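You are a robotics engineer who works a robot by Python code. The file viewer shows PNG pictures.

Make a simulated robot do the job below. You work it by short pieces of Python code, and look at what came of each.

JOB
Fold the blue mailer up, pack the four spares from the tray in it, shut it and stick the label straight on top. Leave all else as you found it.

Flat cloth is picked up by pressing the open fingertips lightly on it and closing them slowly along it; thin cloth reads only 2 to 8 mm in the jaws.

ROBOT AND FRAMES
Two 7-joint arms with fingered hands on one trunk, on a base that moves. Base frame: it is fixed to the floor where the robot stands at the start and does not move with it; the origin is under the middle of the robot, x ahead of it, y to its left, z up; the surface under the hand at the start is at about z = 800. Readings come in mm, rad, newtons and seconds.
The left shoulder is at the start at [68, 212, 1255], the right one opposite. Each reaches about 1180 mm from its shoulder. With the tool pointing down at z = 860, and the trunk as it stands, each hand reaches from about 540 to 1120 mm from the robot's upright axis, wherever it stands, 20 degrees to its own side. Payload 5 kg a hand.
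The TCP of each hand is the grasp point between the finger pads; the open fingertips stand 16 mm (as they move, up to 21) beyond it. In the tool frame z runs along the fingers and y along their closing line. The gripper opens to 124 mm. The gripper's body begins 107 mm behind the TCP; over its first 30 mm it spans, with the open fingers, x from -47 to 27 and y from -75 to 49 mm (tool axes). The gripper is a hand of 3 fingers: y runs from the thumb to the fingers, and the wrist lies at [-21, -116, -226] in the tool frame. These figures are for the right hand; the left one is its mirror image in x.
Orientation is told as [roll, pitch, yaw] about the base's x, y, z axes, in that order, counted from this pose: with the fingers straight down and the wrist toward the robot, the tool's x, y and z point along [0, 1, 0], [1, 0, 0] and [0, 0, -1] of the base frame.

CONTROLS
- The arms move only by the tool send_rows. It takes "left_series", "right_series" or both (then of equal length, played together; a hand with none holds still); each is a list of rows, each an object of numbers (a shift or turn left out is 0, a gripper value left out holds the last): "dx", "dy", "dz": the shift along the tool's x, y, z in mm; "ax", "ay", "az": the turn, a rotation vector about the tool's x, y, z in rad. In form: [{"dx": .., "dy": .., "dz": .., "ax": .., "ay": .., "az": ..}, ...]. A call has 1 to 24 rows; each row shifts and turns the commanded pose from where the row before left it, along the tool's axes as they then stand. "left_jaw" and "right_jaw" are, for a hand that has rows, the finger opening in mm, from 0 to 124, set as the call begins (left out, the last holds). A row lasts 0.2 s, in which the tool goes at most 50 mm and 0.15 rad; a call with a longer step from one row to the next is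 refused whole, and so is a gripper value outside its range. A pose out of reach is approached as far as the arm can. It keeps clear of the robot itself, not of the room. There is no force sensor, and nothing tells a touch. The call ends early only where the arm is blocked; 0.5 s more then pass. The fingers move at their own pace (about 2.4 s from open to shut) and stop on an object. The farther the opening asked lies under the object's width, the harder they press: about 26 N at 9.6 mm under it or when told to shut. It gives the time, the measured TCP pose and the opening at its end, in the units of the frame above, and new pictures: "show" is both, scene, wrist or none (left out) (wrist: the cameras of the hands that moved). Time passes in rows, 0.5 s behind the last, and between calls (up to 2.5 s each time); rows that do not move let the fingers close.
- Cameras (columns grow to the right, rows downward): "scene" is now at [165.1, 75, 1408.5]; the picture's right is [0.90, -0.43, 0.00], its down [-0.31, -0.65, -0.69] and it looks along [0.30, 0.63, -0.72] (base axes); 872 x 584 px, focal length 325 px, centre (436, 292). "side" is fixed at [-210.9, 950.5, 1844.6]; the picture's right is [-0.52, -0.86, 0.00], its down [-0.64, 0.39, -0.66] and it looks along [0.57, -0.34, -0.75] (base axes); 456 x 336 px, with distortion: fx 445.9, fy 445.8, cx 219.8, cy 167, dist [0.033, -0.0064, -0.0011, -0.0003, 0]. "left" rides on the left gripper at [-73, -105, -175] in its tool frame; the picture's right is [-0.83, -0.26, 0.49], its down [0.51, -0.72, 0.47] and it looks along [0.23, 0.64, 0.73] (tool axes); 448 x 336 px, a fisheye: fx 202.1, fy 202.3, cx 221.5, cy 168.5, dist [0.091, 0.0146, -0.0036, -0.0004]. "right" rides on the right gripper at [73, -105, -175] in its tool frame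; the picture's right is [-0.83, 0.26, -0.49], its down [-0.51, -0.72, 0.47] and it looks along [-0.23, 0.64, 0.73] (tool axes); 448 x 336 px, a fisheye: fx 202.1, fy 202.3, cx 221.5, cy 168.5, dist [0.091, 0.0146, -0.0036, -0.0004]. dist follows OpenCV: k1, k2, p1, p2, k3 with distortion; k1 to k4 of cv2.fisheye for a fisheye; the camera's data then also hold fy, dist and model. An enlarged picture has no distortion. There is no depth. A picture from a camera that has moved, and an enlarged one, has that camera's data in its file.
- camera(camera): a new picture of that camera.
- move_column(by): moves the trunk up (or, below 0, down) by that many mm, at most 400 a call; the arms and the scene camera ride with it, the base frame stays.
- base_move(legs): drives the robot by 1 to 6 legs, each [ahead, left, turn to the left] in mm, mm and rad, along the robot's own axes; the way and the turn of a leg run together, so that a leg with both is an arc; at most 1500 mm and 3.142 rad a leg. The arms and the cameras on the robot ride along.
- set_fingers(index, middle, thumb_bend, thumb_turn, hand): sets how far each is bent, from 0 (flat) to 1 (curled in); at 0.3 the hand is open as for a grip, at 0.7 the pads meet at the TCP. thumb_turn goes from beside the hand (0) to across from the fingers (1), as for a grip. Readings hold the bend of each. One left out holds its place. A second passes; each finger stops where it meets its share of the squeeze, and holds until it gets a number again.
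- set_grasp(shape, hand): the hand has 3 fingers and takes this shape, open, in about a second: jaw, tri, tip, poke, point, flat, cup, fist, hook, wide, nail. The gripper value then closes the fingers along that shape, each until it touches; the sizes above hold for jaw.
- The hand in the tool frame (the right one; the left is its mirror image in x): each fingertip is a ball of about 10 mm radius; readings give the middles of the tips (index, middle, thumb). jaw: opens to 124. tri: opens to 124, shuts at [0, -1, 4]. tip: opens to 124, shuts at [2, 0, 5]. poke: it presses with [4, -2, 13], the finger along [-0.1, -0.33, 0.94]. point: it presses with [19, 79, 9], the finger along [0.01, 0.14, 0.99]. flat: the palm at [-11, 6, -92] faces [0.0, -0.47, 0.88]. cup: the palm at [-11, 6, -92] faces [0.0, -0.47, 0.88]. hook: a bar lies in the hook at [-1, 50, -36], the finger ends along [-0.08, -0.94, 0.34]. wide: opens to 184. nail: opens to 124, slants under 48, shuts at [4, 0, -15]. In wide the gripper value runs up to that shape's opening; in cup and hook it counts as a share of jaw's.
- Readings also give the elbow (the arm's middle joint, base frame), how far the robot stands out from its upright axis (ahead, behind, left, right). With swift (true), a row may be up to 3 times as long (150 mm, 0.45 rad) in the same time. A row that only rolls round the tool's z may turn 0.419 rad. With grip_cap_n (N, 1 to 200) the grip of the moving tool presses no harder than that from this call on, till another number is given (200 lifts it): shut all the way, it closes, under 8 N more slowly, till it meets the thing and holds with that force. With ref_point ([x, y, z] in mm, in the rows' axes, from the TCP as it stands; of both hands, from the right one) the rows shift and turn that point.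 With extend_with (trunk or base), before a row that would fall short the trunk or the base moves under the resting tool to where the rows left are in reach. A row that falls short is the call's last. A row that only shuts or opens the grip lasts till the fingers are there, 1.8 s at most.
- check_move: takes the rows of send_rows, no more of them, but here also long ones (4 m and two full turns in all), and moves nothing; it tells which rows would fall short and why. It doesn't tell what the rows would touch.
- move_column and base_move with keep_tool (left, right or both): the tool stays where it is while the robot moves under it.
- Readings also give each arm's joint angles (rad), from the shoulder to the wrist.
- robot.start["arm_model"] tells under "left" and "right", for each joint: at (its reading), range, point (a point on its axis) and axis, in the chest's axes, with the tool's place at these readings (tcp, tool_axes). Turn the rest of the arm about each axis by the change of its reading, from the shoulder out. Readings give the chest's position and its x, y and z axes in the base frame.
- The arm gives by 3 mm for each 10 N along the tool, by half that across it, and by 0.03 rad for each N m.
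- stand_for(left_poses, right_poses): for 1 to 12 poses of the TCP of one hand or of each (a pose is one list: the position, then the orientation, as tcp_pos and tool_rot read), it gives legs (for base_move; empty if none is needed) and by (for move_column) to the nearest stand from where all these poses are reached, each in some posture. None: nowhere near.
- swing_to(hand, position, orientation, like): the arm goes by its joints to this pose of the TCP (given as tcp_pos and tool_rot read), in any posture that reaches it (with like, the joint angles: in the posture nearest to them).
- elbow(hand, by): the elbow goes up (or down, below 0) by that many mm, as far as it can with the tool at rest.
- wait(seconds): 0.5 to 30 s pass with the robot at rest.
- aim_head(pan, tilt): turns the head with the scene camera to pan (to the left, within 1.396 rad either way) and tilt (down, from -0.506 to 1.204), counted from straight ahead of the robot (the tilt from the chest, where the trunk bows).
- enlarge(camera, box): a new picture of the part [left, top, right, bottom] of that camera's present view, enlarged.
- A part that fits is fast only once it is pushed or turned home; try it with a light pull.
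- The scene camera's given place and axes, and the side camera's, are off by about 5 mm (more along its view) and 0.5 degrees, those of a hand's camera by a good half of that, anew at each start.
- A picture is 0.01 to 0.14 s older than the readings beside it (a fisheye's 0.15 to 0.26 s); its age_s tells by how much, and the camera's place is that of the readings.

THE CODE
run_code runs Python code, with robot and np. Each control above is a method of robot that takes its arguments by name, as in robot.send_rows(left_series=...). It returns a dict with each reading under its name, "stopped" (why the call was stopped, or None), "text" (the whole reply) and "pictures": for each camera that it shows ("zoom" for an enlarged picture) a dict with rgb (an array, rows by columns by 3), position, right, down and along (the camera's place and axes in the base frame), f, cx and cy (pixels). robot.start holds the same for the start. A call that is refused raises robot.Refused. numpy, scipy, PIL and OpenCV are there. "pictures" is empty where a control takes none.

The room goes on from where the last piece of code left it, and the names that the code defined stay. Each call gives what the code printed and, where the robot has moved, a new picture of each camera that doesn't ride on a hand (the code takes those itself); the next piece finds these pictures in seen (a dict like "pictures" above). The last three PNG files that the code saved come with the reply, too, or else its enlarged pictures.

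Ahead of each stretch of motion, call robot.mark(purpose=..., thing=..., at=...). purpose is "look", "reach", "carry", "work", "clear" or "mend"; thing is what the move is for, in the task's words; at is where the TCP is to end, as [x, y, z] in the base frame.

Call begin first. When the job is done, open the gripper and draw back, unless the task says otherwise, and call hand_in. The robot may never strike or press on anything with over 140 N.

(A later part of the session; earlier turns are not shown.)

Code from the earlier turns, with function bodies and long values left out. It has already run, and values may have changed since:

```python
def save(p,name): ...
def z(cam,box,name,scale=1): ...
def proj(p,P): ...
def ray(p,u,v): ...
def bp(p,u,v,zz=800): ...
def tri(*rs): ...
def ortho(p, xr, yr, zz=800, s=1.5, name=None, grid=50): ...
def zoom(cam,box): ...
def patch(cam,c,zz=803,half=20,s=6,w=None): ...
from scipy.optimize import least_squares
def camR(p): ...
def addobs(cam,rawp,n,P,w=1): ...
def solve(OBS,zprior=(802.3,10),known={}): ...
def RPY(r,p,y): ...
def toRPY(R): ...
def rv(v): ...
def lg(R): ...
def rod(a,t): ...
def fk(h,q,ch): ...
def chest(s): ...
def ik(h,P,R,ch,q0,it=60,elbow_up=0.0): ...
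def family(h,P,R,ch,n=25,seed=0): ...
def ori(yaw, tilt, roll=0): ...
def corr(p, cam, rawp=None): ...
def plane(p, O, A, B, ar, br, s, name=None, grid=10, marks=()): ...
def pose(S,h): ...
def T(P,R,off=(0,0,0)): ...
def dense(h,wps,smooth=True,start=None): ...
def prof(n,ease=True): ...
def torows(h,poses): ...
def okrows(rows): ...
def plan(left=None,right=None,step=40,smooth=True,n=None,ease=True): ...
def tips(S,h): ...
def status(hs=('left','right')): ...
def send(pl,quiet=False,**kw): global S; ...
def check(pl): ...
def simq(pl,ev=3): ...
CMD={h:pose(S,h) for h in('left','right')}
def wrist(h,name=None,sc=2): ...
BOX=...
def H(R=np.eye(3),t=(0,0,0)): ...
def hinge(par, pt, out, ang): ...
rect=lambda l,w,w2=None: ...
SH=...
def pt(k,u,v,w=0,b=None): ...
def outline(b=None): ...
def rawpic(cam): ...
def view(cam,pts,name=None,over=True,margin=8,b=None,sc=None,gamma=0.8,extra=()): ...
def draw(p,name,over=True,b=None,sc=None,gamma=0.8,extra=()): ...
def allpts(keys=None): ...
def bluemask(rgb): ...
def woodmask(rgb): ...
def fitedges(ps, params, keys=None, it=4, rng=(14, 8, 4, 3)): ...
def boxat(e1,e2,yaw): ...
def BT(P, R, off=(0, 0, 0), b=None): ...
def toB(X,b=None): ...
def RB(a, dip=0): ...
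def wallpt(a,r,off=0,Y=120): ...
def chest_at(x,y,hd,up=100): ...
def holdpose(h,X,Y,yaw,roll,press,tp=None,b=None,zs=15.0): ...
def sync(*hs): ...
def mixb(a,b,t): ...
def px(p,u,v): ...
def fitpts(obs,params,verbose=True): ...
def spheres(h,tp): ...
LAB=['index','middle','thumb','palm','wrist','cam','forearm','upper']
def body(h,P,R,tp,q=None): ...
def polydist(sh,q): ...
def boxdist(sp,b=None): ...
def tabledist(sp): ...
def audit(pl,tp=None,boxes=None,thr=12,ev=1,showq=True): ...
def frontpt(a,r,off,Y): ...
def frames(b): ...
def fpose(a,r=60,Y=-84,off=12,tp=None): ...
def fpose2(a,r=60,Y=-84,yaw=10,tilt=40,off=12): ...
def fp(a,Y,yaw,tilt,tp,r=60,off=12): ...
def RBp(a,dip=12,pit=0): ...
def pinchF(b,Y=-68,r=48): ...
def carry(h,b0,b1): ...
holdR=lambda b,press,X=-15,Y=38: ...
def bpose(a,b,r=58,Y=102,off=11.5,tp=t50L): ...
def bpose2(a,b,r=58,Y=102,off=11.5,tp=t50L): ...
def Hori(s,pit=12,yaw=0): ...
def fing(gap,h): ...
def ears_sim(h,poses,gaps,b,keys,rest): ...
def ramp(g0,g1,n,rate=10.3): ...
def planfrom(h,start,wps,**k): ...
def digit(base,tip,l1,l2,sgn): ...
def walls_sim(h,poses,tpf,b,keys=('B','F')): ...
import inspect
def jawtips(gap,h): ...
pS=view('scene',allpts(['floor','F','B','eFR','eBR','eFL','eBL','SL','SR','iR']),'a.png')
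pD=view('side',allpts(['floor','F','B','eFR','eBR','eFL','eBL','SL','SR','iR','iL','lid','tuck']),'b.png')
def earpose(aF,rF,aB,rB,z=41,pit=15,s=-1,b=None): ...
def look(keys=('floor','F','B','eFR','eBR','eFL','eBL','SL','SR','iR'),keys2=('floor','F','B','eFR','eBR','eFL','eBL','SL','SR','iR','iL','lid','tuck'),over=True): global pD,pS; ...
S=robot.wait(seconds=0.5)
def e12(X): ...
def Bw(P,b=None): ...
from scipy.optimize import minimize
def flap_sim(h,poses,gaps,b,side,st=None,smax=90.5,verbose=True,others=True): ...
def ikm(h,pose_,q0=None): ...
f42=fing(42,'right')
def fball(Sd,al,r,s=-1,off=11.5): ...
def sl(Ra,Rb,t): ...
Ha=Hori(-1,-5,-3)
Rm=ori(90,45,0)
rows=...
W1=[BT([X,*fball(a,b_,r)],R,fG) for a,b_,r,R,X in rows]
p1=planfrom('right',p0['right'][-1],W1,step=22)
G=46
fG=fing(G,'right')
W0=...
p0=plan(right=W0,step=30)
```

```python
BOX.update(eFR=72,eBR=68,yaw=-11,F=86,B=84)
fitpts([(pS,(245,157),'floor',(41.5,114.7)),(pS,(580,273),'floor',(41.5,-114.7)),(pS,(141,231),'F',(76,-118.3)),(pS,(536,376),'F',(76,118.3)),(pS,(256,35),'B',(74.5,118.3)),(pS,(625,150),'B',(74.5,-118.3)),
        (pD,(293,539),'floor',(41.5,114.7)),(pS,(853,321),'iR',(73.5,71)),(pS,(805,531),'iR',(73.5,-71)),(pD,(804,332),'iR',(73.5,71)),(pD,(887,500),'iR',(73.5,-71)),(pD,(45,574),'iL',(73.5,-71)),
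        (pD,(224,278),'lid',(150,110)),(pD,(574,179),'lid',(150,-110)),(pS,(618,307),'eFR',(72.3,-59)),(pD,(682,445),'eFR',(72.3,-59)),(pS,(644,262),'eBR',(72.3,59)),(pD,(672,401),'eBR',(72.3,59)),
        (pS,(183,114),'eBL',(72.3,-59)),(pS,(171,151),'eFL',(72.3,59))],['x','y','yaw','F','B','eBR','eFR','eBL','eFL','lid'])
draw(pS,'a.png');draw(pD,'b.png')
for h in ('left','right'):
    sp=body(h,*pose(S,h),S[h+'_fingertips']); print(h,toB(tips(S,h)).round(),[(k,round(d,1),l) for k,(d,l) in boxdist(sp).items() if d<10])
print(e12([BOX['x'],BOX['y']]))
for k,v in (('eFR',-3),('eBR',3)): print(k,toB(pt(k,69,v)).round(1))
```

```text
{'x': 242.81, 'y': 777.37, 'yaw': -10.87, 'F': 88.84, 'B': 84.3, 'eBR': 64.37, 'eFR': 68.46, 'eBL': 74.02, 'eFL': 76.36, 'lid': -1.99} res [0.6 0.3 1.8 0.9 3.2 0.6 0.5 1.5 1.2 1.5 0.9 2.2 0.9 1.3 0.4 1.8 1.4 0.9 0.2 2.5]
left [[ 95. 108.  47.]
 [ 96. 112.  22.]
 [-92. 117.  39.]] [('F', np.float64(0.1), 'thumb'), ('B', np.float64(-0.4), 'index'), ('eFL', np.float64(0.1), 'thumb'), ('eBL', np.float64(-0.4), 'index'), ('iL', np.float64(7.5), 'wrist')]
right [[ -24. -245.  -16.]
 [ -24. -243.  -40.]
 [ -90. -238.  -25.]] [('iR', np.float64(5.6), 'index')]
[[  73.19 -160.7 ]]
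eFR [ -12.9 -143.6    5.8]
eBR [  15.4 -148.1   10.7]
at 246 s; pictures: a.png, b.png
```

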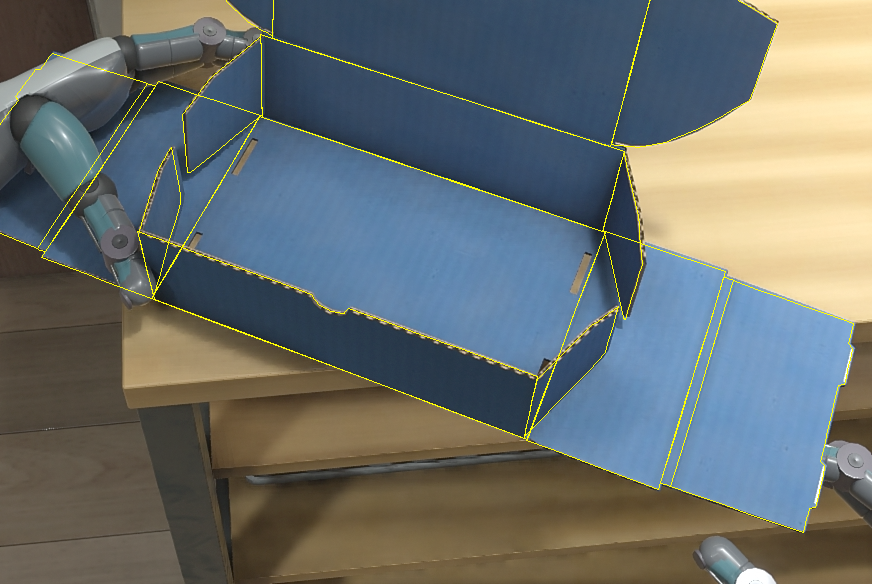

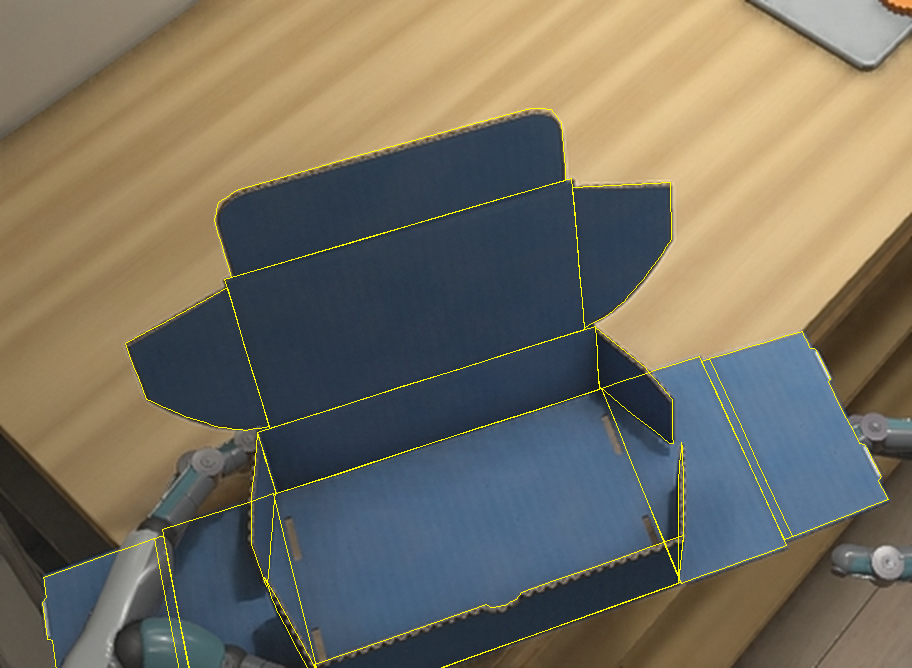

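```python
fL=fing(124,'left'); print(fL, np.abs(Hori(1,90,0)-ori(0,0,0)).max(), np.abs(Hori(1,12,0)-ori(0,0,-78)).max())
print(toB(CMD['left'][0]+CMD['left'][1]@fL).round())
holdL=lambda press,X=0,Y=25,b=None,tilt=8:BT([X,Y,13-press],ori(0,tilt),[3.5,70.5,4.5],b)
WL=[BT([78,135,38],Hori(1,14,-3),fL),BT([45,168,62],Hori(1,24,0),fL),BT([12,140,108],Hori(1,48,0),fL),BT([2,62,98],ori(0,4,-14),fL),BT([0,27,45],ori(0,8,-2),fL),holdL(0)]
pl=plan(left=WL,step=32); n=len(pl['left']); print(n)
gl=[max(124,166-10.3*i) for i in range(n)]
audit(pl,tp={'left':lambda i:jawtips(gl[i],'left')},thr=14); check(pl)
```

```text
[ 3.85 72.    4.15] 2.220446049250313e-16 1.3877787807814457e-16
[76. 97. 30.]
15
0 l F 2 thumb; l B 8 index; l eFL 2 thumb; l eBL 8 index; l iL 12 wrist
13 l table 14 middle; l floor 11 middle
14 l table 3 middle; l floor 1 middle
left q end [ 0.28  0.46 -0.66  2.07  0.12 -1.11  0.44] min margin 0.36 j 4 elb [-331. 1090.  932.]
15 rows: every row is in reach
left fingertips at the last pose, as now bent (base frame): [[264.0, 786.0, 833.0], [270.0, 809.0, 831.0], [85.0, 829.0, 807.0]]
at 246 s; pictures: scene, side
```

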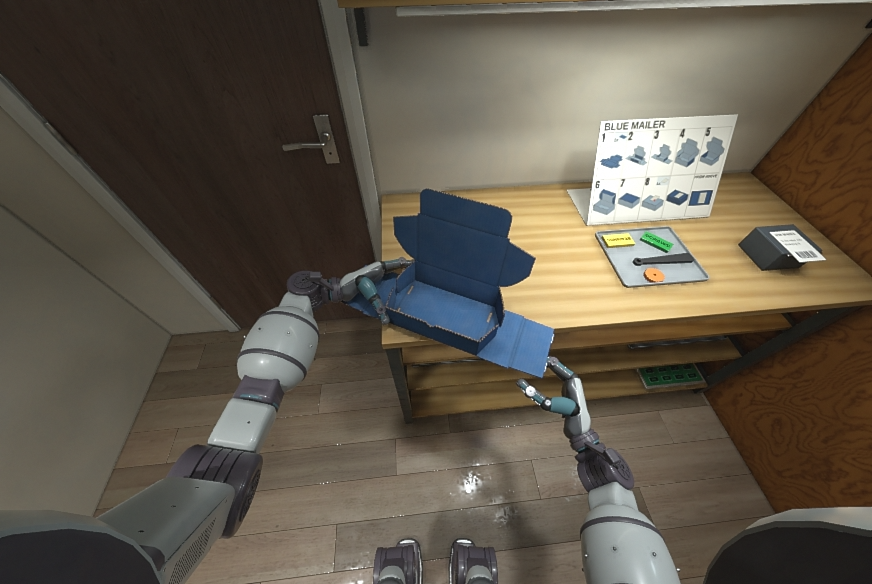

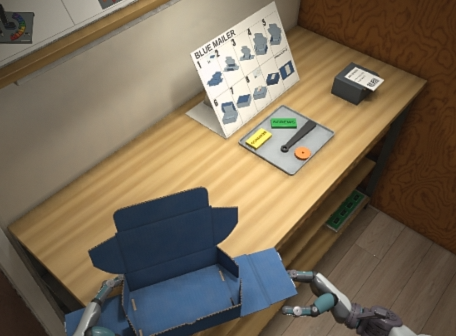

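```python
first=[BT([80,115,32],Hori(1,12,-3),fL),BT([76,140,39],Hori(1,14,-3),fL)]
WL=[BT([45,168,64],Hori(1,24,0),fL),BT([12,140,108],Hori(1,48,0),fL),BT([2,62,98],ori(0,4,-14),fL),BT([0,27,45],ori(0,8,-2),fL),holdL(-3)]
rest=planfrom('left',first[-1],WL,step=33,ease=False)
pl={'left':first+rest+[holdL(3),holdL(7)]}; n=len(pl['left']); print(n,okrows(torows('left',pl['left'])))
gl=[max(124,166-10.3*(i+1)) for i in range(n)]
audit(pl,tp={'left':lambda i:jawtips(gl[i],'left')},thr=12)
robot.mark(purpose='reach',thing='floor of the blue mailer (hold it down)',at=pl['left'][-1][0].round().tolist())
ok=send(pl,left_jaw=124)
look()
```

```text
17 True
0 l F -9 thumb; l B 4 index; l eFL -9 thumb; l eBL 4 index; l iL 8 wrist
1 l F 8 thumb; l eFL 8 thumb
14 l table 6 middle; l floor 4 middle
15 l table 0 middle; l floor -2 middle
16 l table -4 middle; l floor -6 middle
left q end [ 0.28  0.45 -0.66  2.06  0.12 -1.1   0.43] min margin 0.36 j 4 elb [-333. 1089.  931.]
left P [177.5 810.4 805.9] err [-0.2 -1.4  4.8] [-0.2 -0.9  0.3] gap 117.5 bend [0.3, 0.3, 0.34, 0.97] elb [-336.7, 1088.9, 928.8] 
   tips [[245.8, 789.6, 813.5], [250.8, 812.7, 813.0], [106.8, 824.1, 792.7]] tool [[-7.9, 71.3, 3.5], [15.7, 71.9, 4.0], [0.5, -73.2, 1.9]] 
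   q [0.271, 0.452, -0.653, 2.068, 0.106, -1.091, 0.436]
L [[1.0, 13.0, 13.0], [1.0, 36.0, 13.0], [-142.0, 20.0, -8.0]] R [[-25.0, -244.0, -16.0], [-25.0, -242.0, -39.0], [-90.0, -237.0, -25.0]]
at 252 s; pictures: scene, side, a.png, b.png
```

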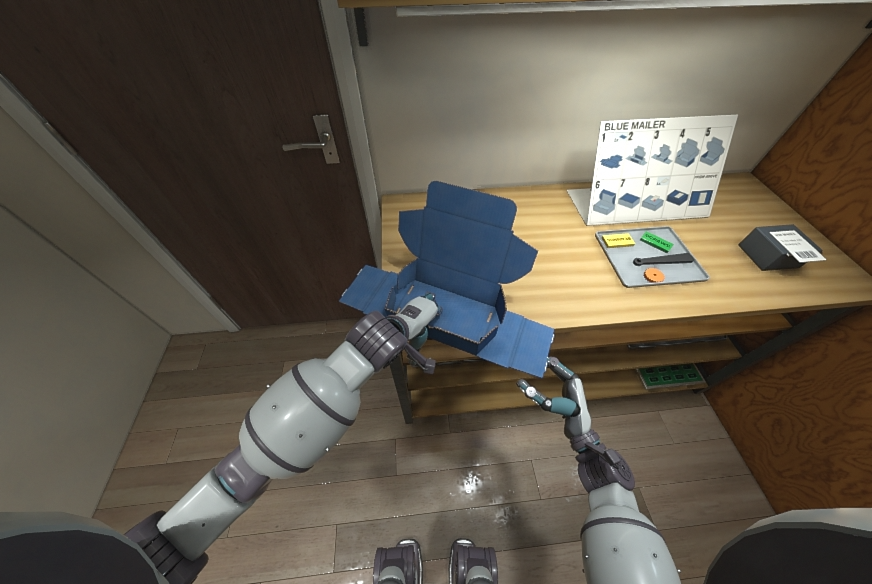

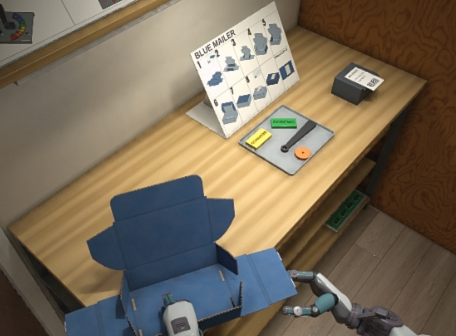

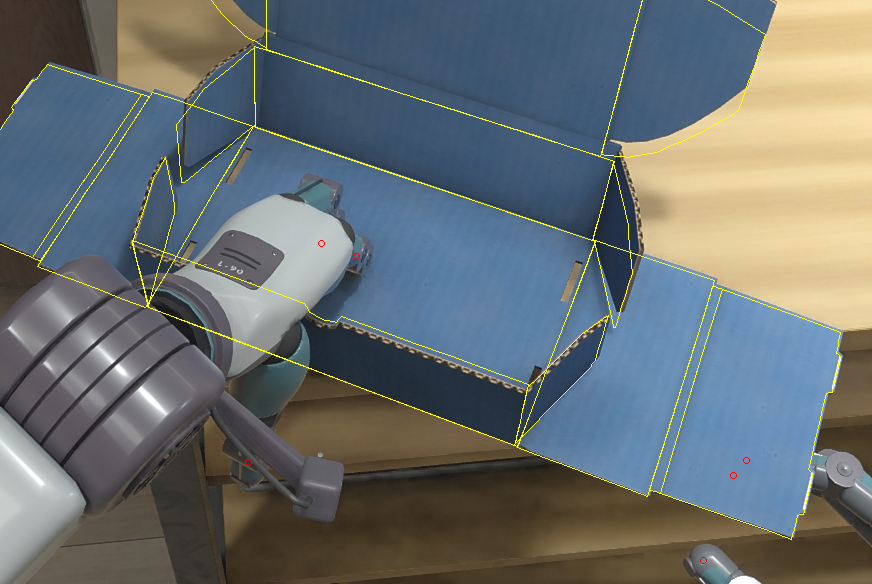

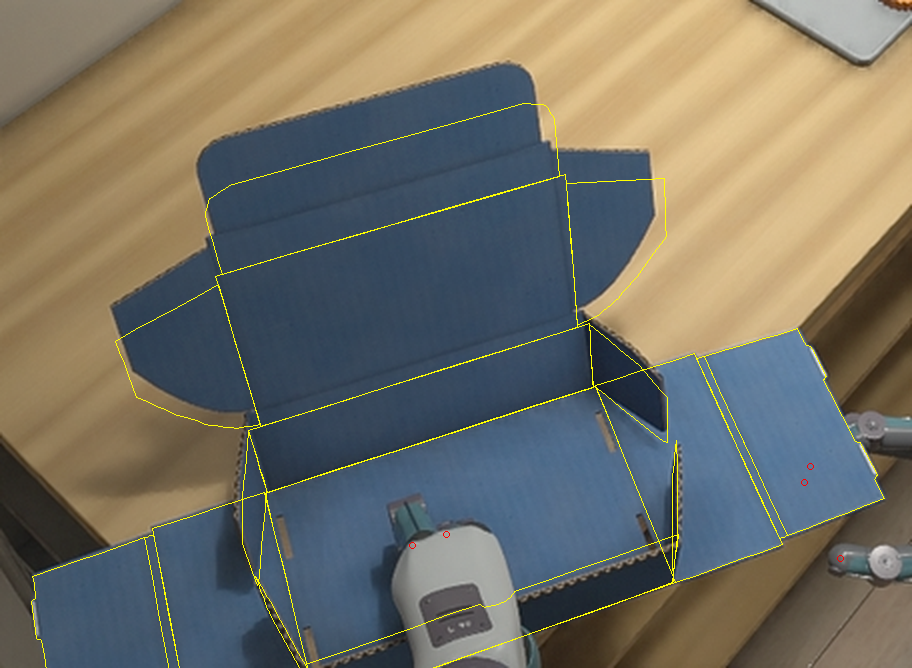

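```python
fitpts([(pS,(133,243),'F',(76,-118.3)),(pS,(531,390),'F',(76,118.3)),(pS,(255,38),'B',(74.5,118.3)),(pS,(620,146),'B',(74.5,-118.3)),(pD,(207,239),'lid',(150,110)),(pD,(549,141),'lid',(150,-110)),
 (pS,(608,318),'eFR',(72.3,-59)),(pD,(678,443),'eFR',(72.3,-59)),(pS,(640,250),'eBR',(72.3,59)),(pD,(664,380),'eBR',(72.3,59))],['F','B','lid','eFR','eBR'])
Ha=Hori(-1,-5,0); Rm=ori(90,50,0)
rows=[(12,10,37,sl(Ha,Rm,0.12),-18),(33,22,31,sl(Ha,Rm,0.4),-10),(57,35,28,sl(Ha,Rm,0.72),-4),(76,38,29,Rm,0)]
W1=[BT([X,*fball(a,b_,r)],R,fG) for a,b_,r,R,X in rows]
rows2=[(83,55,35,ori(90,41,-3),0),(83,76,44,ori(90,31,-7),0),(83,98,48,ori(90,21,-11),0)]
W2=[BT([X,*fball(a,b_,r)],R,fG) for a,b_,r,R,X in rows2]
p1=plan(right=W1,step=34)['right']; p2=planfrom('right',p1[-1],W2,step=24)
print(len(p1),len(p2))
bb=flap_sim('right',p1+p2,[G]*(len(p1)+len(p2)),dict(BOX,eFR=92,eBR=92),'R')
audit({'right':p1+p2},tp={'right':jawtips(G,'right')},boxes=bb,thr=-3)
check({'right':p1+p2})
```

```text
{'F': 87.3, 'B': 76.17, 'lid': -2.84, 'eFR': 68.05, 'eBR': 63.86} res [1.4 2.2 4.2 2.7 0.3 0.5 0.9 1.  1.5 1.1]
16 7
0 g46 S1 a2  | out thumb d34.7 u118 v-86 w-21 | in index d-0.0 u72 v-10 w-13 [] 
1 g46 S1 a1  | out middle d34.0 u120 v-18 w-12 | in middle d-0.0 u69 v-6 w-13 [] 
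2 g46 S17 a13  | out middle d35.5 u117 v-16 w-24 | in index d-0.0 u40 v-20 w-11 [] 
3 g46 S21 a17  | out middle d33.1 u117 v-13 w-19 | in index d-0.0 u41 v-20 w-11 [] 
4 g46 S26 a20  | out middle d29.7 u114 v-9 w-16 | in index d-0.0 u40 v-19 w-11 [] 
5 g46 S31 a24  | out middle d26.1 u112 v-5 w-12 | in index d-0.0 u38 v-18 w-11 [] 
6 g46 S18 a13  | out middle d28.7 u108 v-2 w25 | in thumb d-0.0 u33 v-64 w-12 [] 
7 g46 S21 a14  | out thumb d25.4 u114 v-57 w-4 | in thumb d-0.0 u29 v-57 w-12 [] 
8 g46 S25 a14  | out thumb d21.1 u110 v-51 w-5 | in thumb d-0.0 u25 v-51 w-12 [] 
9 g46 S29 a14  | out thumb d16.7 u105 v-43 w-6 | in thumb d-0.0 u20 v-43 w-12 [] 
10 g46 S33 a14  | out thumb d12.8 u101 v-36 w-7 | in thumb d-0.1 u15 v-36 w-12 [] 
11 g46 S38 a13  | out thumb d9.4 u97 v-28 w-9 | in thumb d-0.1 u12 v-28 w-12 [] 
12 g46 S42 a11  | out thumb d6.6 u93 v-20 w-10 | in thumb d-0.1 u8 v-20 w-12 [] 
13 g46 S48 a9  | out thumb d4.3 u89 v-12 w-11 | in thumb d-0.1 u5 v-12 w-12 [] 
14 g46 S51 a8  | out thumb d3.0 u87 v-6 w-11 | in thumb d-0.1 u3 v-6 w-12 [] 
15 g46 S53 a7  | out thumb d2.5 u86 v-4 w-11 | in thumb d-0.1 u2 v-4 w-12 [] 
16 g46 S58 a5  | out thumb d1.5 u84 v-3 w-12 | in thumb d-0.1 u0 v-3 w-12 [] 
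17 g46 S67 a4  | out thumb d0.5 u82 v-2 w-12 | in thumb d-0.1 u-2 v-2 w-12 [] 
18 g46 S73 a1  | out thumb d-0.1 u80 v-1 w-12 | in thumb d-0.0 u-3 v-1 w-12 [] 
19 g46 S77 a-0  | out thumb d-0.1 u79 v-0 w-12 | in thumb d0.2 u-4 v-0 w-12 [] 
20 g46 S81 a0  | out thumb d-0.1 u78 v0 w-12 | in thumb d0.8 u-5 v0 w-12 [] 
21 g46 S83 a0  | out thumb d-0.1 u73 v0 w-12 | in thumb d3.1 u-9 v0 w-12 [] 
22 g46 S84 a-0  | out thumb d-0.1 u71 v0 w-12 | in thumb d4.8 u-12 v0 w-12 [] 
0 l table -3 middle; l floor -6 middle
1 l table -3 middle; l floor -6 middle
2 l table -3 middle; l floor -6 middle
3 l table -3 middle; l floor -6 middle
4 l table -3 middle; l floor -6 middle
5 l table -3 middle; l floor -6 middle
6 l table -3 middle; l floor -6 middle
7 l table -3 middle; l floor -6 middle
8 l table -3 middle; l floor -6 middle
9 l table -3 middle; l floor -6 middle
10 l table -3 middle; l floor -6 middle
11 l table -3 middle; l floor -6 middle
12 l table -3 middle; l floor -6 middle
13 l table -3 middle; l floor -6 middle
14 l table -3 middle; l floor -6 middle
15 l table -3 middle; l floor -6 middle
16 l table -3 middle; l floor -6 middle
17 l table -3 middle; l floor -6 middle
18 l table -3 middle; l floor -6 middle
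19 l table -3 middle; l floor -6 middle
20 l table -3 middle; l floor -6 middle
21 l table -3 middle; l floor -6 middle
22 l table -3 middle; l floor -6 middle
right q end [ 0.19  0.53 -0.2   2.04  1.18 -1.05 -0.94] min margin 0.48 j 4 elb [-187.  251.  950.]
23 rows: every row is in reach
right fingertips at the last pose, as now bent (base frame): [[215.0, 702.0, 891.0], [237.0, 697.0, 896.0], [215.0, 639.0, 871.0]]
at 254 s; pictures: scene, side
```

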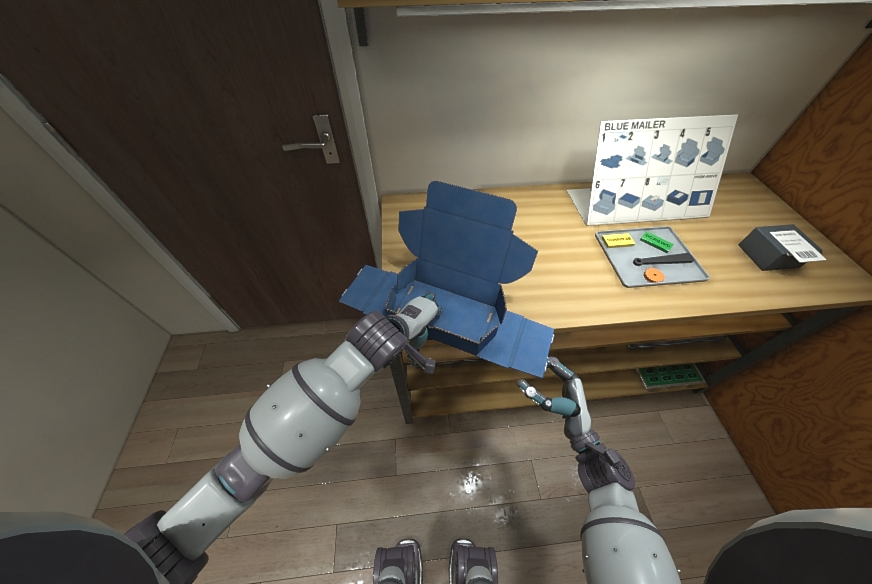

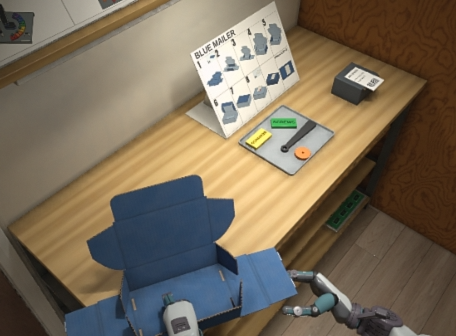

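```python
def flap_sim(h,poses,gaps,b,side,smax=90.5,verbose=True,ev=1):
    b=dict(b); ks=['S'+side,'t'+side,'i'+side]; x=np.array([b[k] for k in ks],float); pl_=np.maximum(x-57,0); K=np.array([155,146,146.]); out=[]; prev=None
    for n,((P,R),g) in enumerate(zip(poses,gaps)):
        sp1=body(h,P,R,jawtips(g,h)); m=1 if prev is None else int(np.ceil(np.linalg.norm((sp1-prev)[:31,:3],axis=1).max()/3.5))+1
        for tt in np.arange(1,m+1)/m:
            sp=sp1 if prev is None else prev+(sp1-prev)*tt
            def dist(x):
                f=frames(dict(b,**dict(zip(ks,x)))); D=[];Ls=[]
                for k in (ks[0],ks[2]):
                    M=f[k]; l=(sp[:,:3]-M[:3,3])@M[:3,:3]; D.append(np.hypot(polydist(SH[k],l[:,:2]),l[:,2])-sp[:,3]-1.2); Ls.append(l)
                return np.array(D),Ls
            def E(x):
                e=np.abs(x-pl_); en=np.where(e<57,e*e/2,57*e-57*57/2)@K
                return (en+3e4*np.sum(np.minimum(dist(x)[0],0)**2))/1e4
            x=minimize(E,x,method='L-BFGS-B',bounds=[(x[0]-1.5,min(smax,x[0]+4)),(x[1]-2,min(100,x[1]+5)),(x[2]-2,min(100,x[2]+5))],options=dict(eps=1e-3,maxiter=15)).x
            e=x-pl_; pl_+=np.sign(e)*np.maximum(np.abs(e)-57,0)
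        prev=sp1; D,Ls=dist(x); b.update(zip(ks,x)); out.append(dict(b))
        if verbose and (n%ev==0 or n==len(poses)-1):
            s=''
            for j,nm in enumerate(('out','in')):
                i=D[j].argmin(); s+=' | %s %s d%.1f u%.0f v%.0f w%.0f'%(nm,LAB[int(sp[i,4])],D[j,i],*Ls[j][i])
            o=['%s %.0f %s'%(k,d,l) for k,(d,l) in boxdist(sp,b).items() if d<6 and k not in ks]
            d,l=tabledist(sp)
            print(n,'g%.0f S%.0f a%.0f'%(g,x[0],x[1]+x[2]),s,o,('table %.0f %s'%(d,l) if d<12 else ''))
    return out
bb=flap_sim('right',[CMD['right']]+p1+p2,[G]*(1+len(p1)+len(p2)),dict(BOX,eFR=92,eBR=92),'R')
Bl=body('left',*pose(S,'left'),S['left_fingertips'],np.array(S['left_joint angles']))
print([round(boxdist(Bl,b)['iR'][0]) for b in bb])
print([round((np.linalg.norm(Bl[:,None,:3]-body('right',*p,jawtips(G,'right'))[None,:,:3],axis=2)-Bl[:,None,3]-body('right',*p,jawtips(G,'right'))[None,:,3]).min()) for p in p1+p2])
```

```text
0 g46 S0 a0  | out thumb d36.2 u116 v-87 w-27 | in index d6.1 u72 v-11 w-19 [] 
1 g46 S1 a2  | out thumb d34.6 u118 v-86 w-20 | in index d-0.0 u40 v-20 w-11 [] 
2 g46 S10 a7  | out index d35.4 u123 v-20 w-6 | in index d-0.0 u39 v-20 w-11 [] 
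3 g46 S16 a13  | out middle d35.4 u117 v-16 w-24 | in index d-0.0 u40 v-20 w-11 [] 
4 g46 S21 a17  | out middle d33.0 u117 v-13 w-19 | in index d-0.0 u41 v-20 w-11 [] 
5 g46 S26 a21  | out middle d29.6 u115 v-9 w-15 | in index d-0.0 u40 v-19 w-11 [] 
6 g46 S31 a24  | out middle d26.1 u112 v-5 w-12 | in index d-0.0 u38 v-18 w-11 [] 
7 g46 S35 a27  | out middle d23.6 u111 v-2 w-8 | in index d-0.0 u37 v-17 w-11 [] 
8 g46 S40 a31  | out middle d21.7 u109 v0 w-4 | in index d-0.1 u36 v-16 w-11 [] 
9 g46 S45 a35  | out middle d20.5 u108 v3 w1 | in index d-0.1 u35 v-16 w-11 [] 
10 g46 S49 a39  | out middle d20.3 u108 v5 w6 | in index d-0.1 u35 v-15 w-11 [] 
11 g46 S53 a45  | out middle d21.5 u107 v7 w11 | in index d-0.1 u35 v-15 w-11 [] 
12 g46 S59 a41  | out middle d22.1 u108 v8 w10 | in middle d-0.1 u25 v8 w-11 [] 
13 g46 S66 a38  | out middle d23.0 u110 v10 w9 | in middle d-0.1 u26 v10 w-11 [] 
14 g46 S70 a40  | out middle d24.8 u111 v11 w12 | in middle d-0.1 u28 v11 w-11 [] 
15 g46 S73 a43  | out middle d26.2 u111 v12 w14 | in middle d-0.1 u29 v12 w-11 [] 
16 g46 S74 a44  | out middle d27.0 u112 v12 w16 | in middle d-0.1 u30 v12 w-11 [] 
17 g46 S77 a46  | out thumb d26.1 u76 v-3 w-38 | in middle d-0.1 u32 v12 w-11 [] 
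18 g46 S83 a49  | out thumb d22.4 u75 v-2 w-35 | in index d-0.1 u33 v-12 w-11 [] 
19 g46 S90 a47  | out thumb d23.5 u72 v-1 w-36 | in index d-0.1 u31 v-12 w-11 [] 
20 g46 S90 a60  | out thumb d17.5 u74 v-0 w-30 | in index d-0.1 u34 v-12 w-11 [] 
21 g46 S90 a71  | out thumb d13.0 u75 v0 w-25 | in index d-0.1 u36 v-12 w-11 [] 
22 g46 S83 a94  | out thumb d-0.0 u73 v0 w-12 | in index d-0.1 u47 v-12 w-11 [] 
23 g46 S84 a99  | out thumb d-0.0 u71 v0 w-12 | in index d-0.1 u46 v-12 w-11 [] 
[204, 204, 201, 197, 194, 190, 186, 182, 177, 166, 154, 143, 135, 126, 113, 103, 99, 87, 68, 53, 39, 31, 41, 41]
[236, 233, 228, 222, 215, 206, 197, 188, 178, 168, 158, 149, 140, 131, 125, 122, 113, 99, 88, 80, 73, 66, 62]
at 254 s; pictures: none, as the robot has not moved
```

```python
robot.mark(purpose='work',thing='right side wall of the blue mailer',at=p1[8][0].round().tolist())
ok=send({'right':p1[:9]})
BOX.update({k:bb[9][k] for k in('SR','tR','iR')})
look()
```

```text
right P [172.4 574.  870. ] err [-1.7 -0.7  2.2] [-0.1 -0.6 -0.1] gap 44.4 bend [0.55, 0.55, 0.55, 1.0] elb [-333.5, 304.2, 919.6] 
   tips [[187.9, 589.3, 896.5], [204.7, 582.6, 880.9], [149.5, 569.3, 845.5]] tool [[9.0, 32.7, 5.4], [-14.9, 31.5, 4.9], [0.4, -33.6, 3.7]] 
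   q [-0.096, 0.312, 0.187, 1.73, 2.122, -1.066, -1.047]
L [[2.0, 13.0, 13.0], [3.0, 37.0, 11.0], [-141.0, 21.0, -8.0]] R [[-18.0, -195.0, 96.0], [-1.0, -198.0, 80.0], [-52.0, -222.0, 45.0]]
at 260 s; pictures: scene, side, a.png, b.png
```

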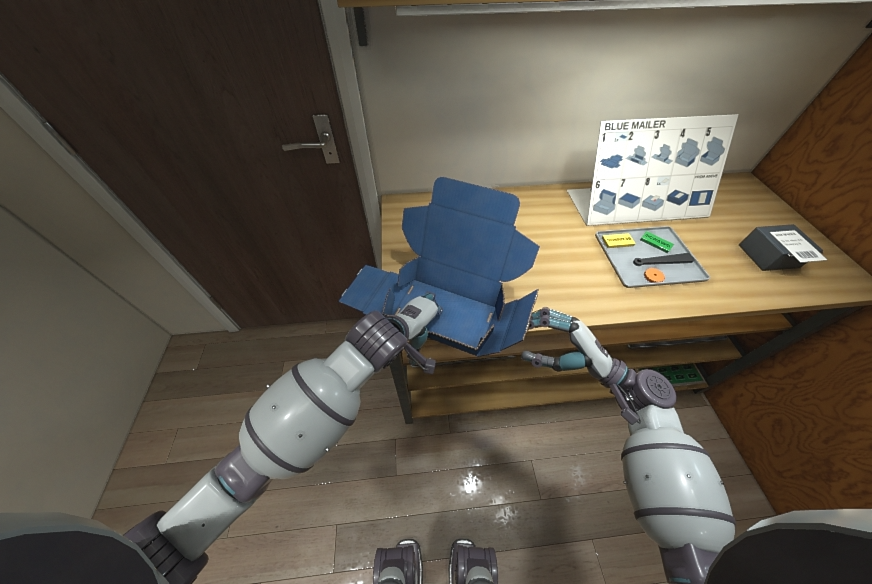

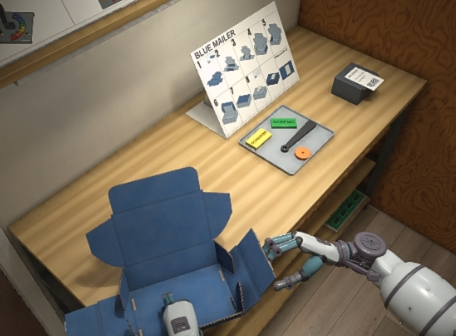

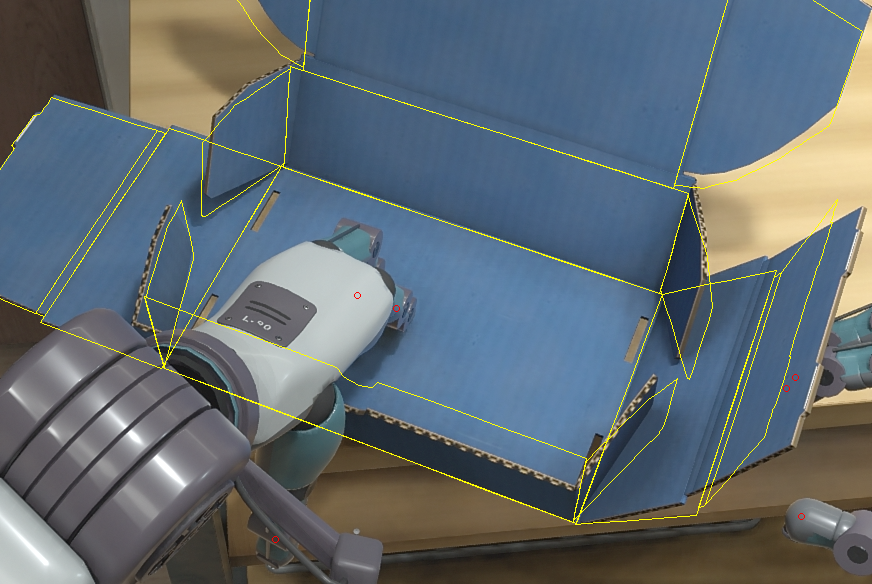

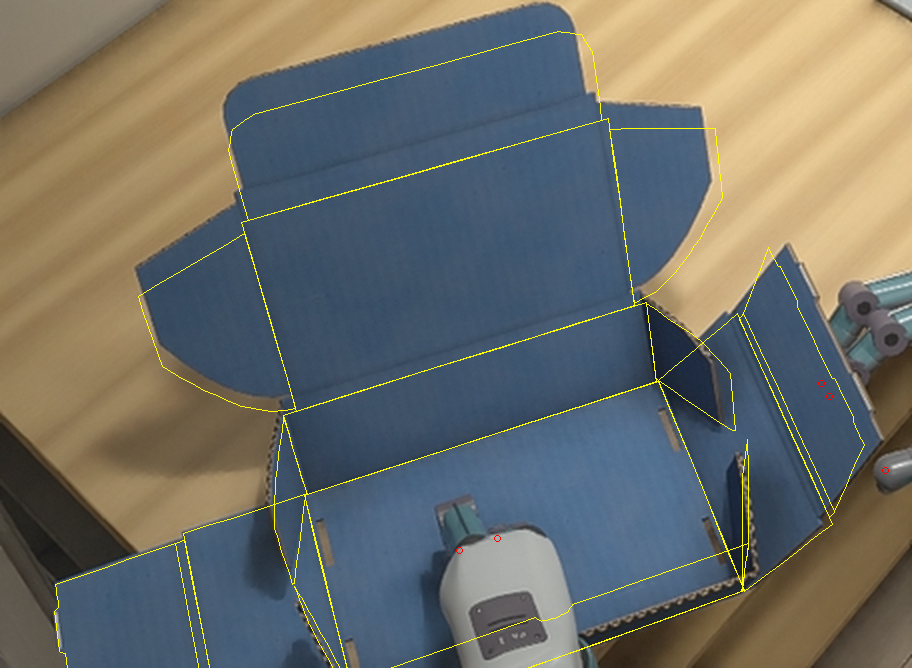

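```python
BOX.update(F=74,B=72,SR=50,tR=8,iR=8,eFR=75,eBR=72)
def fitside(obs,params,side):
    # t and i tied together
    def res(x):
        b=dict(BOX); b.update(zip(params,x[:-1])); b['t'+side]=b['i'+side]=x[-1]/2; f=frames(b); r=[]
        for p,uv,k,q in obs:
            X=(f[k]@[q[0],q[1],q[2] if len(q)>2 else 0,1])[:3]; o,d=ray(p,*px(p,*uv)); r+=list(np.cross(X-o,d))
        return np.array(r)
    s=least_squares(res,[BOX[k] for k in params]+[BOX['t'+side]+BOX['i'+side]]); BOX.update(zip(params,[round(float(v),2) for v in s.x[:-1]])); BOX['t'+side]=BOX['i'+side]=round(float(s.x[-1])/2,2)
    print({k:BOX[k] for k in params},'alpha %.1f'%s.x[-1],'res',np.linalg.norm(s.fun.reshape(-1,3),axis=1).round(1))
fitside([(pS,(136,325),'F',(76,-118.3)),(pS,(578,488),'F',(76,118.3)),(pS,(695,186),'B',(74.5,-118.3)),(pD,(235,192),'lid',(150,110)),(pD,(595,93),'lid',(150,-110)),(pD,(280,403),'B',(74.5,118.3)),
 (pS,(655,376),'eFR',(72.3,-59)),(pD,(738,455),'eFR',(72.3,-59)),(pS,(700,290),'eBR',(72.3,59)),(pD,(714,362),'eBR',(72.3,59)),
 (pS,(864,208),'iR',(73.5,71)),(pS,(792,447),'iR',(73.5,-71)),(pD,(788,243),'iR',(73.5,71)),(pD,(882,440),'iR',(73.5,-71)),(pS,(766,257),'SR',(76.7,77.5)),(pS,(683,503),'SR',(76.7,-77.5)),(pD,(726,313),'SR',(76.7,77.5))],['F','B','lid','eFR','eBR','SR'],'R')
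draw(pS,'a.png');draw(pD,'b.png')
for k,sg in (('eFR',-1),('eBR',1)): print(k,[toB(pt(k,u,v*sg)).round(1) for u,v in((69,3),(72.3,59),(47,71))])
print(boxdist(body('right',*pose(S,'right'),S['right_fingertips']))['iR'])
```

```text
{'F': 75.29, 'B': 69.17, 'lid': -4.6, 'eFR': 77.1, 'eBR': 71.45, 'SR': 52.36} alpha 11.2 res [2.9 1.1 1.4 0.8 1.4 1.8 0.4 2.3 2.3 1.4 0.6 0.1 0.8 1.6 1.1 0.4 1. ]
eFR [array([ -12.7, -133.7,   21.5]), array([ -23.8, -134.4,   76.5]), array([ -50.7, -128.8,   81.8])]
eBR [array([  16.9, -140.3,   27.6]), array([  33.9, -141.3,   81. ]), array([  60.6, -133.3,   83.7])]
(np.float64(-1.5745545031878094), 'index')
at 260 s; pictures: a.png, b.png
```

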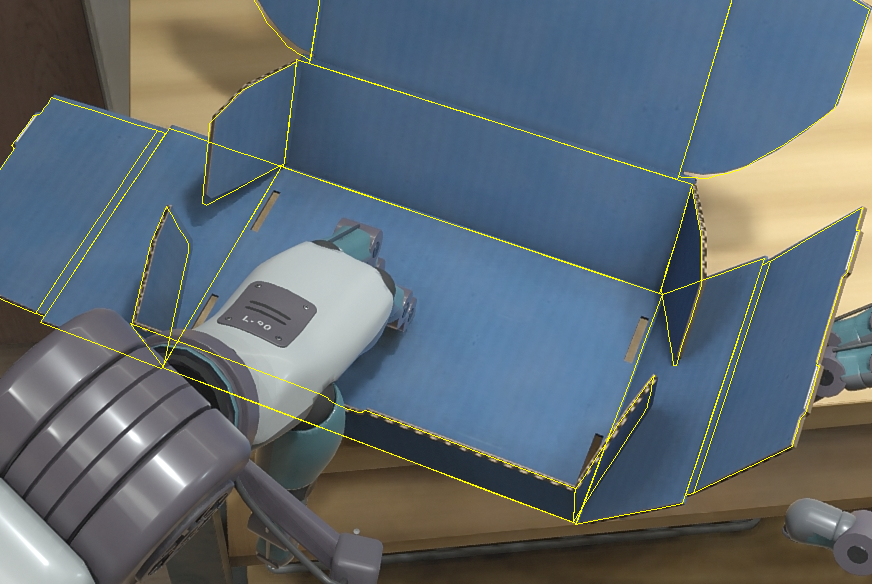

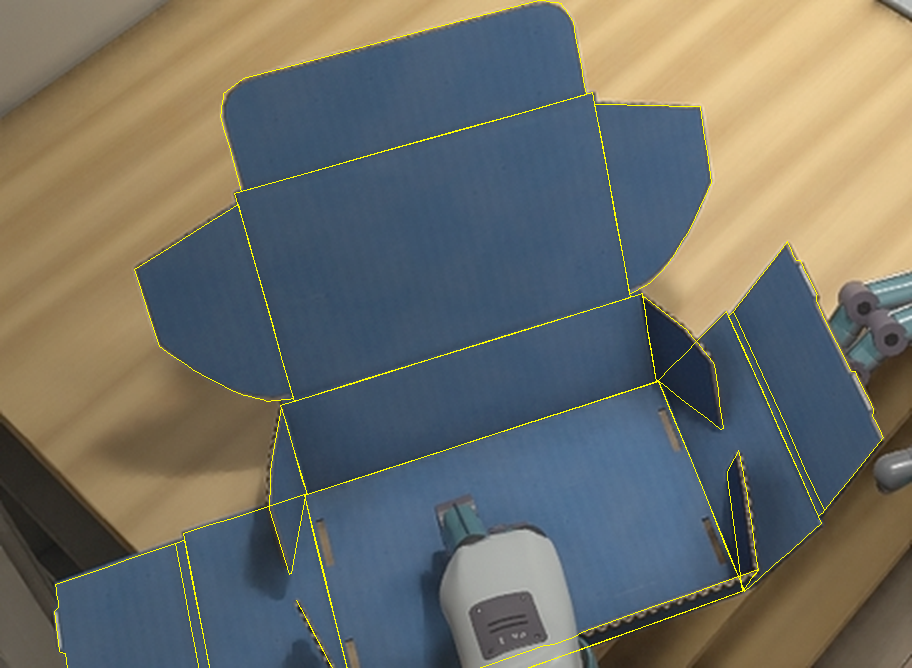

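```python
src=inspect.getsource(flap_sim).replace('K=np.array([155,146,146.])','K=np.array(KK,float)'); KK=[155,440,440]; exec(src)
G2=58; fG2=fing(G2,'right')
Rc=BT([0,0,0],np.eye(3))[1].T@CMD['right'][1]
Rm=ori(90,52,0)
Wa=[BT([-4,*fball(68,12,43)],sl(Rc,Rm,0.6),fG2),BT([0,*fball(82,13,50)],Rm,fG2)]
pa=plan(right=Wa,step=30)['right']
rows=[(90,22,52,ori(90,46,-2)),(90,45,53,ori(90,36,-5)),(90,65,53,ori(90,28,-8)),(90,82,52,ori(90,22,-10))]
Wc=[BT([0,*fball(a,b_,r)],R,fG2) for a,b_,r,R in rows]; pc=planfrom('right',pa[-1],Wc,step=22)
rows=[(89,100,52,ori(90,16,-12)),(89,120,52,ori(90,10,-15)),(88,138,53,ori(90,6,-17))]
We=[BT([0,*fball(a,b_,r)],R,fG2) for a,b_,r,R in rows]; pe=planfrom('right',pc[-1],We,step=16)
print(len(pa),len(pc),len(pe))
gs=[46,56]+[G2]*(len(pa)+len(pc)+len(pe)-1)
bb=flap_sim('right',[CMD['right']]+pa+pc+pe,gs,dict(BOX,eFR=92,eBR=92,F=90),'R')
print([round(boxdist(Bl,b)['iR'][0]) for b in bb])
# left thumb on the front wall
for tilt in(-3,-6,-10):
    P,R=holdL(7,tilt=tilt); P=P+[0,0,7]
    for ty in(-73,-40,-25,-17):
        tp=jawtips(124,'left'); tp[2]=[0,ty,4]; sp=body('left',P,R,tp); print(tilt,ty,toB(P+R@tp[2]).round(),[(k,round(d,1),l) for k,(d,l) in boxdist(sp,dict(BOX,F=90)).items() if d<14 and k!='floor'],[(k,round(d,1),l) for k,(d,l) in boxdist(sp).items() if k=='F'])
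```

```text
8 8 6
0 g46 S52 a12  | out middle d22.7 u107 v3 w-14 | in index d-0.1 u34 v-16 w-11 [] 
1 g56 S55 a13  | out middle d24.9 u111 v6 w-12 | in index d-0.1 u37 v-13 w-11 [] 
2 g58 S57 a15  | out middle d27.8 u115 v6 w-8 | in index d-0.1 u40 v-14 w-11 [] 
3 g58 S61 a15  | out middle d31.0 u119 v7 w-5 | in index d-0.1 u43 v-15 w-11 [] 
4 g58 S65 a16  | out middle d34.4 u122 v7 w-3 | in index d-0.1 u45 v-16 w-11 [] 
5 g58 S69 a16  | out middle d38.1 u126 v8 w0 | in index d-0.1 u47 v-16 w-11 [] 
6 g58 S74 a16  | out middle d41.7 u130 v10 w3 | in index d-0.1 u48 v-14 w-11 [] 
7 g58 S79 a16  | out thumb d44.4 u83 v-7 w-56 | in middle d-0.1 u49 v11 w-11 [] 
8 g58 S80 a17  | out thumb d43.0 u82 v-4 w-55 | in middle d-0.1 u50 v12 w-11 [] 
9 g58 S85 a17  | out thumb d40.2 u80 v-3 w-52 | in middle d-0.1 u51 v12 w-11 [] 
10 g58 S90 a20  | out thumb d35.0 u79 v-2 w-47 | in middle d-0.1 u52 v12 w-11 [] 
11 g58 S90 a33  | out thumb d27.6 u81 v-1 w-39 | in index d-0.1 u52 v-12 w-11 [] 
12 g58 S90 a43  | out thumb d22.6 u83 v-0 w-34 | in index d-0.2 u52 v-12 w-11 [] 
13 g58 S90 a55  | out thumb d16.6 u82 v1 w-28 | in index d-0.2 u52 v-12 w-11 [] 
14 g58 S90 a68  | out thumb d11.4 u78 v1 w-24 | in index d-0.3 u51 v-12 w-11 [] 
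15 g58 S90 a78  | out thumb d8.9 u74 v1 w-21 | in index d-0.3 u51 v-12 w-11 [] 
16 g58 S90 a83  | out thumb d8.1 u72 v1 w-20 | in index d-0.3 u51 v-12 w-11 [] 
17 g58 S90 a88  | out thumb d7.8 u70 v1 w-20 | in index d-0.4 u50 v-12 w-11 [] 
18 g58 S90 a98  | out thumb d7.8 u65 v0 w-20 | in index d-0.4 u50 v-12 w-11 [] 
19 g58 S90 a108  | out thumb d8.8 u59 v0 w-21 | in index d-0.4 u50 v-12 w-11 [] 
20 g58 S89 a120  | out thumb d9.1 u54 v-1 w-21 | in index d-0.4 u52 v-12 w-11 [] 
21 g58 S83 a133  | out thumb d9.3 u49 v-1 w-22 | in index d-0.4 u59 v-12 w-11 [] 
22 g58 S80 a140  | out thumb d10.4 u46 v-2 w-23 | in index d-0.3 u63 v-12 w-11 [] 
[162, 159, 156, 151, 145, 139, 129, 120, 116, 106, 87, 71, 58, 45, 33, 29, 30, 31, 33, 38, 48, 62, 69]
-3 -73 [-143.   21.   21.] [] [('F', np.float64(4.9), 'thumb')]
-3 -40 [-110.   21.   19.] [] [('F', np.float64(4.2), 'thumb')]
-3 -25 [-95.  21.  18.] [('F', np.float64(6.1), 'thumb')] [('F', np.float64(-3.0), 'thumb')]
-3 -17 [-87.  21.  18.] [('F', np.float64(-1.8), 'thumb')] [('F', np.float64(-8.4), 'thumb')]
-6 -73 [-143.   21.   28.] [] [('F', np.float64(4.7), 'thumb')]
-6 -40 [-110.   21.   25.] [] [('F', np.float64(3.7), 'thumb')]
-6 -25 [-95.  21.  23.] [('F', np.float64(5.7), 'thumb')] [('F', np.float64(-4.7), 'thumb')]
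-6 -17 [-87.  21.  23.] [('F', np.float64(-2.2), 'thumb')] [('F', np.float64(-10.7), 'thumb')]
-10 -73 [-141.   21.   38.] [] [('F', np.float64(7.1), 'thumb')]
-10 -40 [-109.   21.   33.] [] [('F', np.float64(-1.3), 'thumb')]
-10 -25 [-94.  21.  30.] [('F', np.float64(4.8), 'thumb')] [('F', np.float64(-10.2), 'thumb')]
-10 -17 [-86.  21.  29.] [('F', np.float64(-3.1), 'thumb')] [('F', np.float64(-12.7), 'thumb')]
at 260 s; pictures: none, as the robot has not moved
```

```python
pl={'right':pa,'left':plan(left=[holdL(7.5,X=2.3,tilt=-5)],n=len(pa))['left']}; print(len(pl['left']),len(pa))
robot.mark(purpose='work',thing='right side wall of the blue mailer',at=pa[-1][0].round().tolist())
ok=send(pl,right_jaw=G2)
robot.mark(purpose='work',thing='front wall of the blue mailer (hold it upright)',at=CMD['left'][0].round().tolist())
if ok: S=robot.set_fingers(thumb_bend=0.64,hand='left'); print(S['stopped'],S['left_bend'],S['left_fingertips'])
BOX.update({k:bb[8][k] for k in('SR','tR','iR')}); BOX.update(F=90,eFR=88,eBR=86)
look()
```

```text
8 8
right P [206.4 613.8 907.7] err [-1.4 -1.4  0.6] [-0.  -0.6 -0.1] gap 58.3 bend [0.51, 0.51, 0.51, 1.0] elb [-258.0, 285.2, 925.7] 
   tips [[202.6, 642.9, 935.5], [226.5, 637.9, 935.3], [202.5, 592.8, 873.8]] tool [[8.9, 39.1, 4.8], [-15.5, 38.5, 4.8], [0.2, -39.9, 4.0]] 
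   q [0.056, 0.396, 0.099, 1.82, 1.899, -1.171, -1.419]
left P [181.3 811.2 823. ] err [ 0.8 -0.   6.4] [-0.2 -1.7  0.4] gap 117.1 bend [0.3, 0.3, 0.34, 0.97] elb [-275.3, 1079.5, 934.4] 
   tips [[249.7, 790.5, 815.4], [254.0, 813.0, 814.7], [109.4, 825.0, 825.3]] tool [[-7.9, 71.3, 3.5], [15.0, 71.5, 4.2], [0.5, -73.2, 1.9]] 
   q [0.401, 0.407, -0.665, 2.033, 0.251, -1.377, 0.403]
None [0.3, 0.3, 0.48, 0.98] [[-7.9, 71.3, 3.5], [14.9, 72.9, 5.2], [-7.1, -18.3, 3.2]]
L [[4.0, 14.0, 15.0], [5.0, 36.0, 13.0], [-85.0, 14.0, 21.0]] R [[-13.0, -140.0, 135.0], [10.0, -140.0, 135.0], [-5.0, -189.0, 73.0]]
at 265 s; pictures: scene, side, a.png, b.png
```

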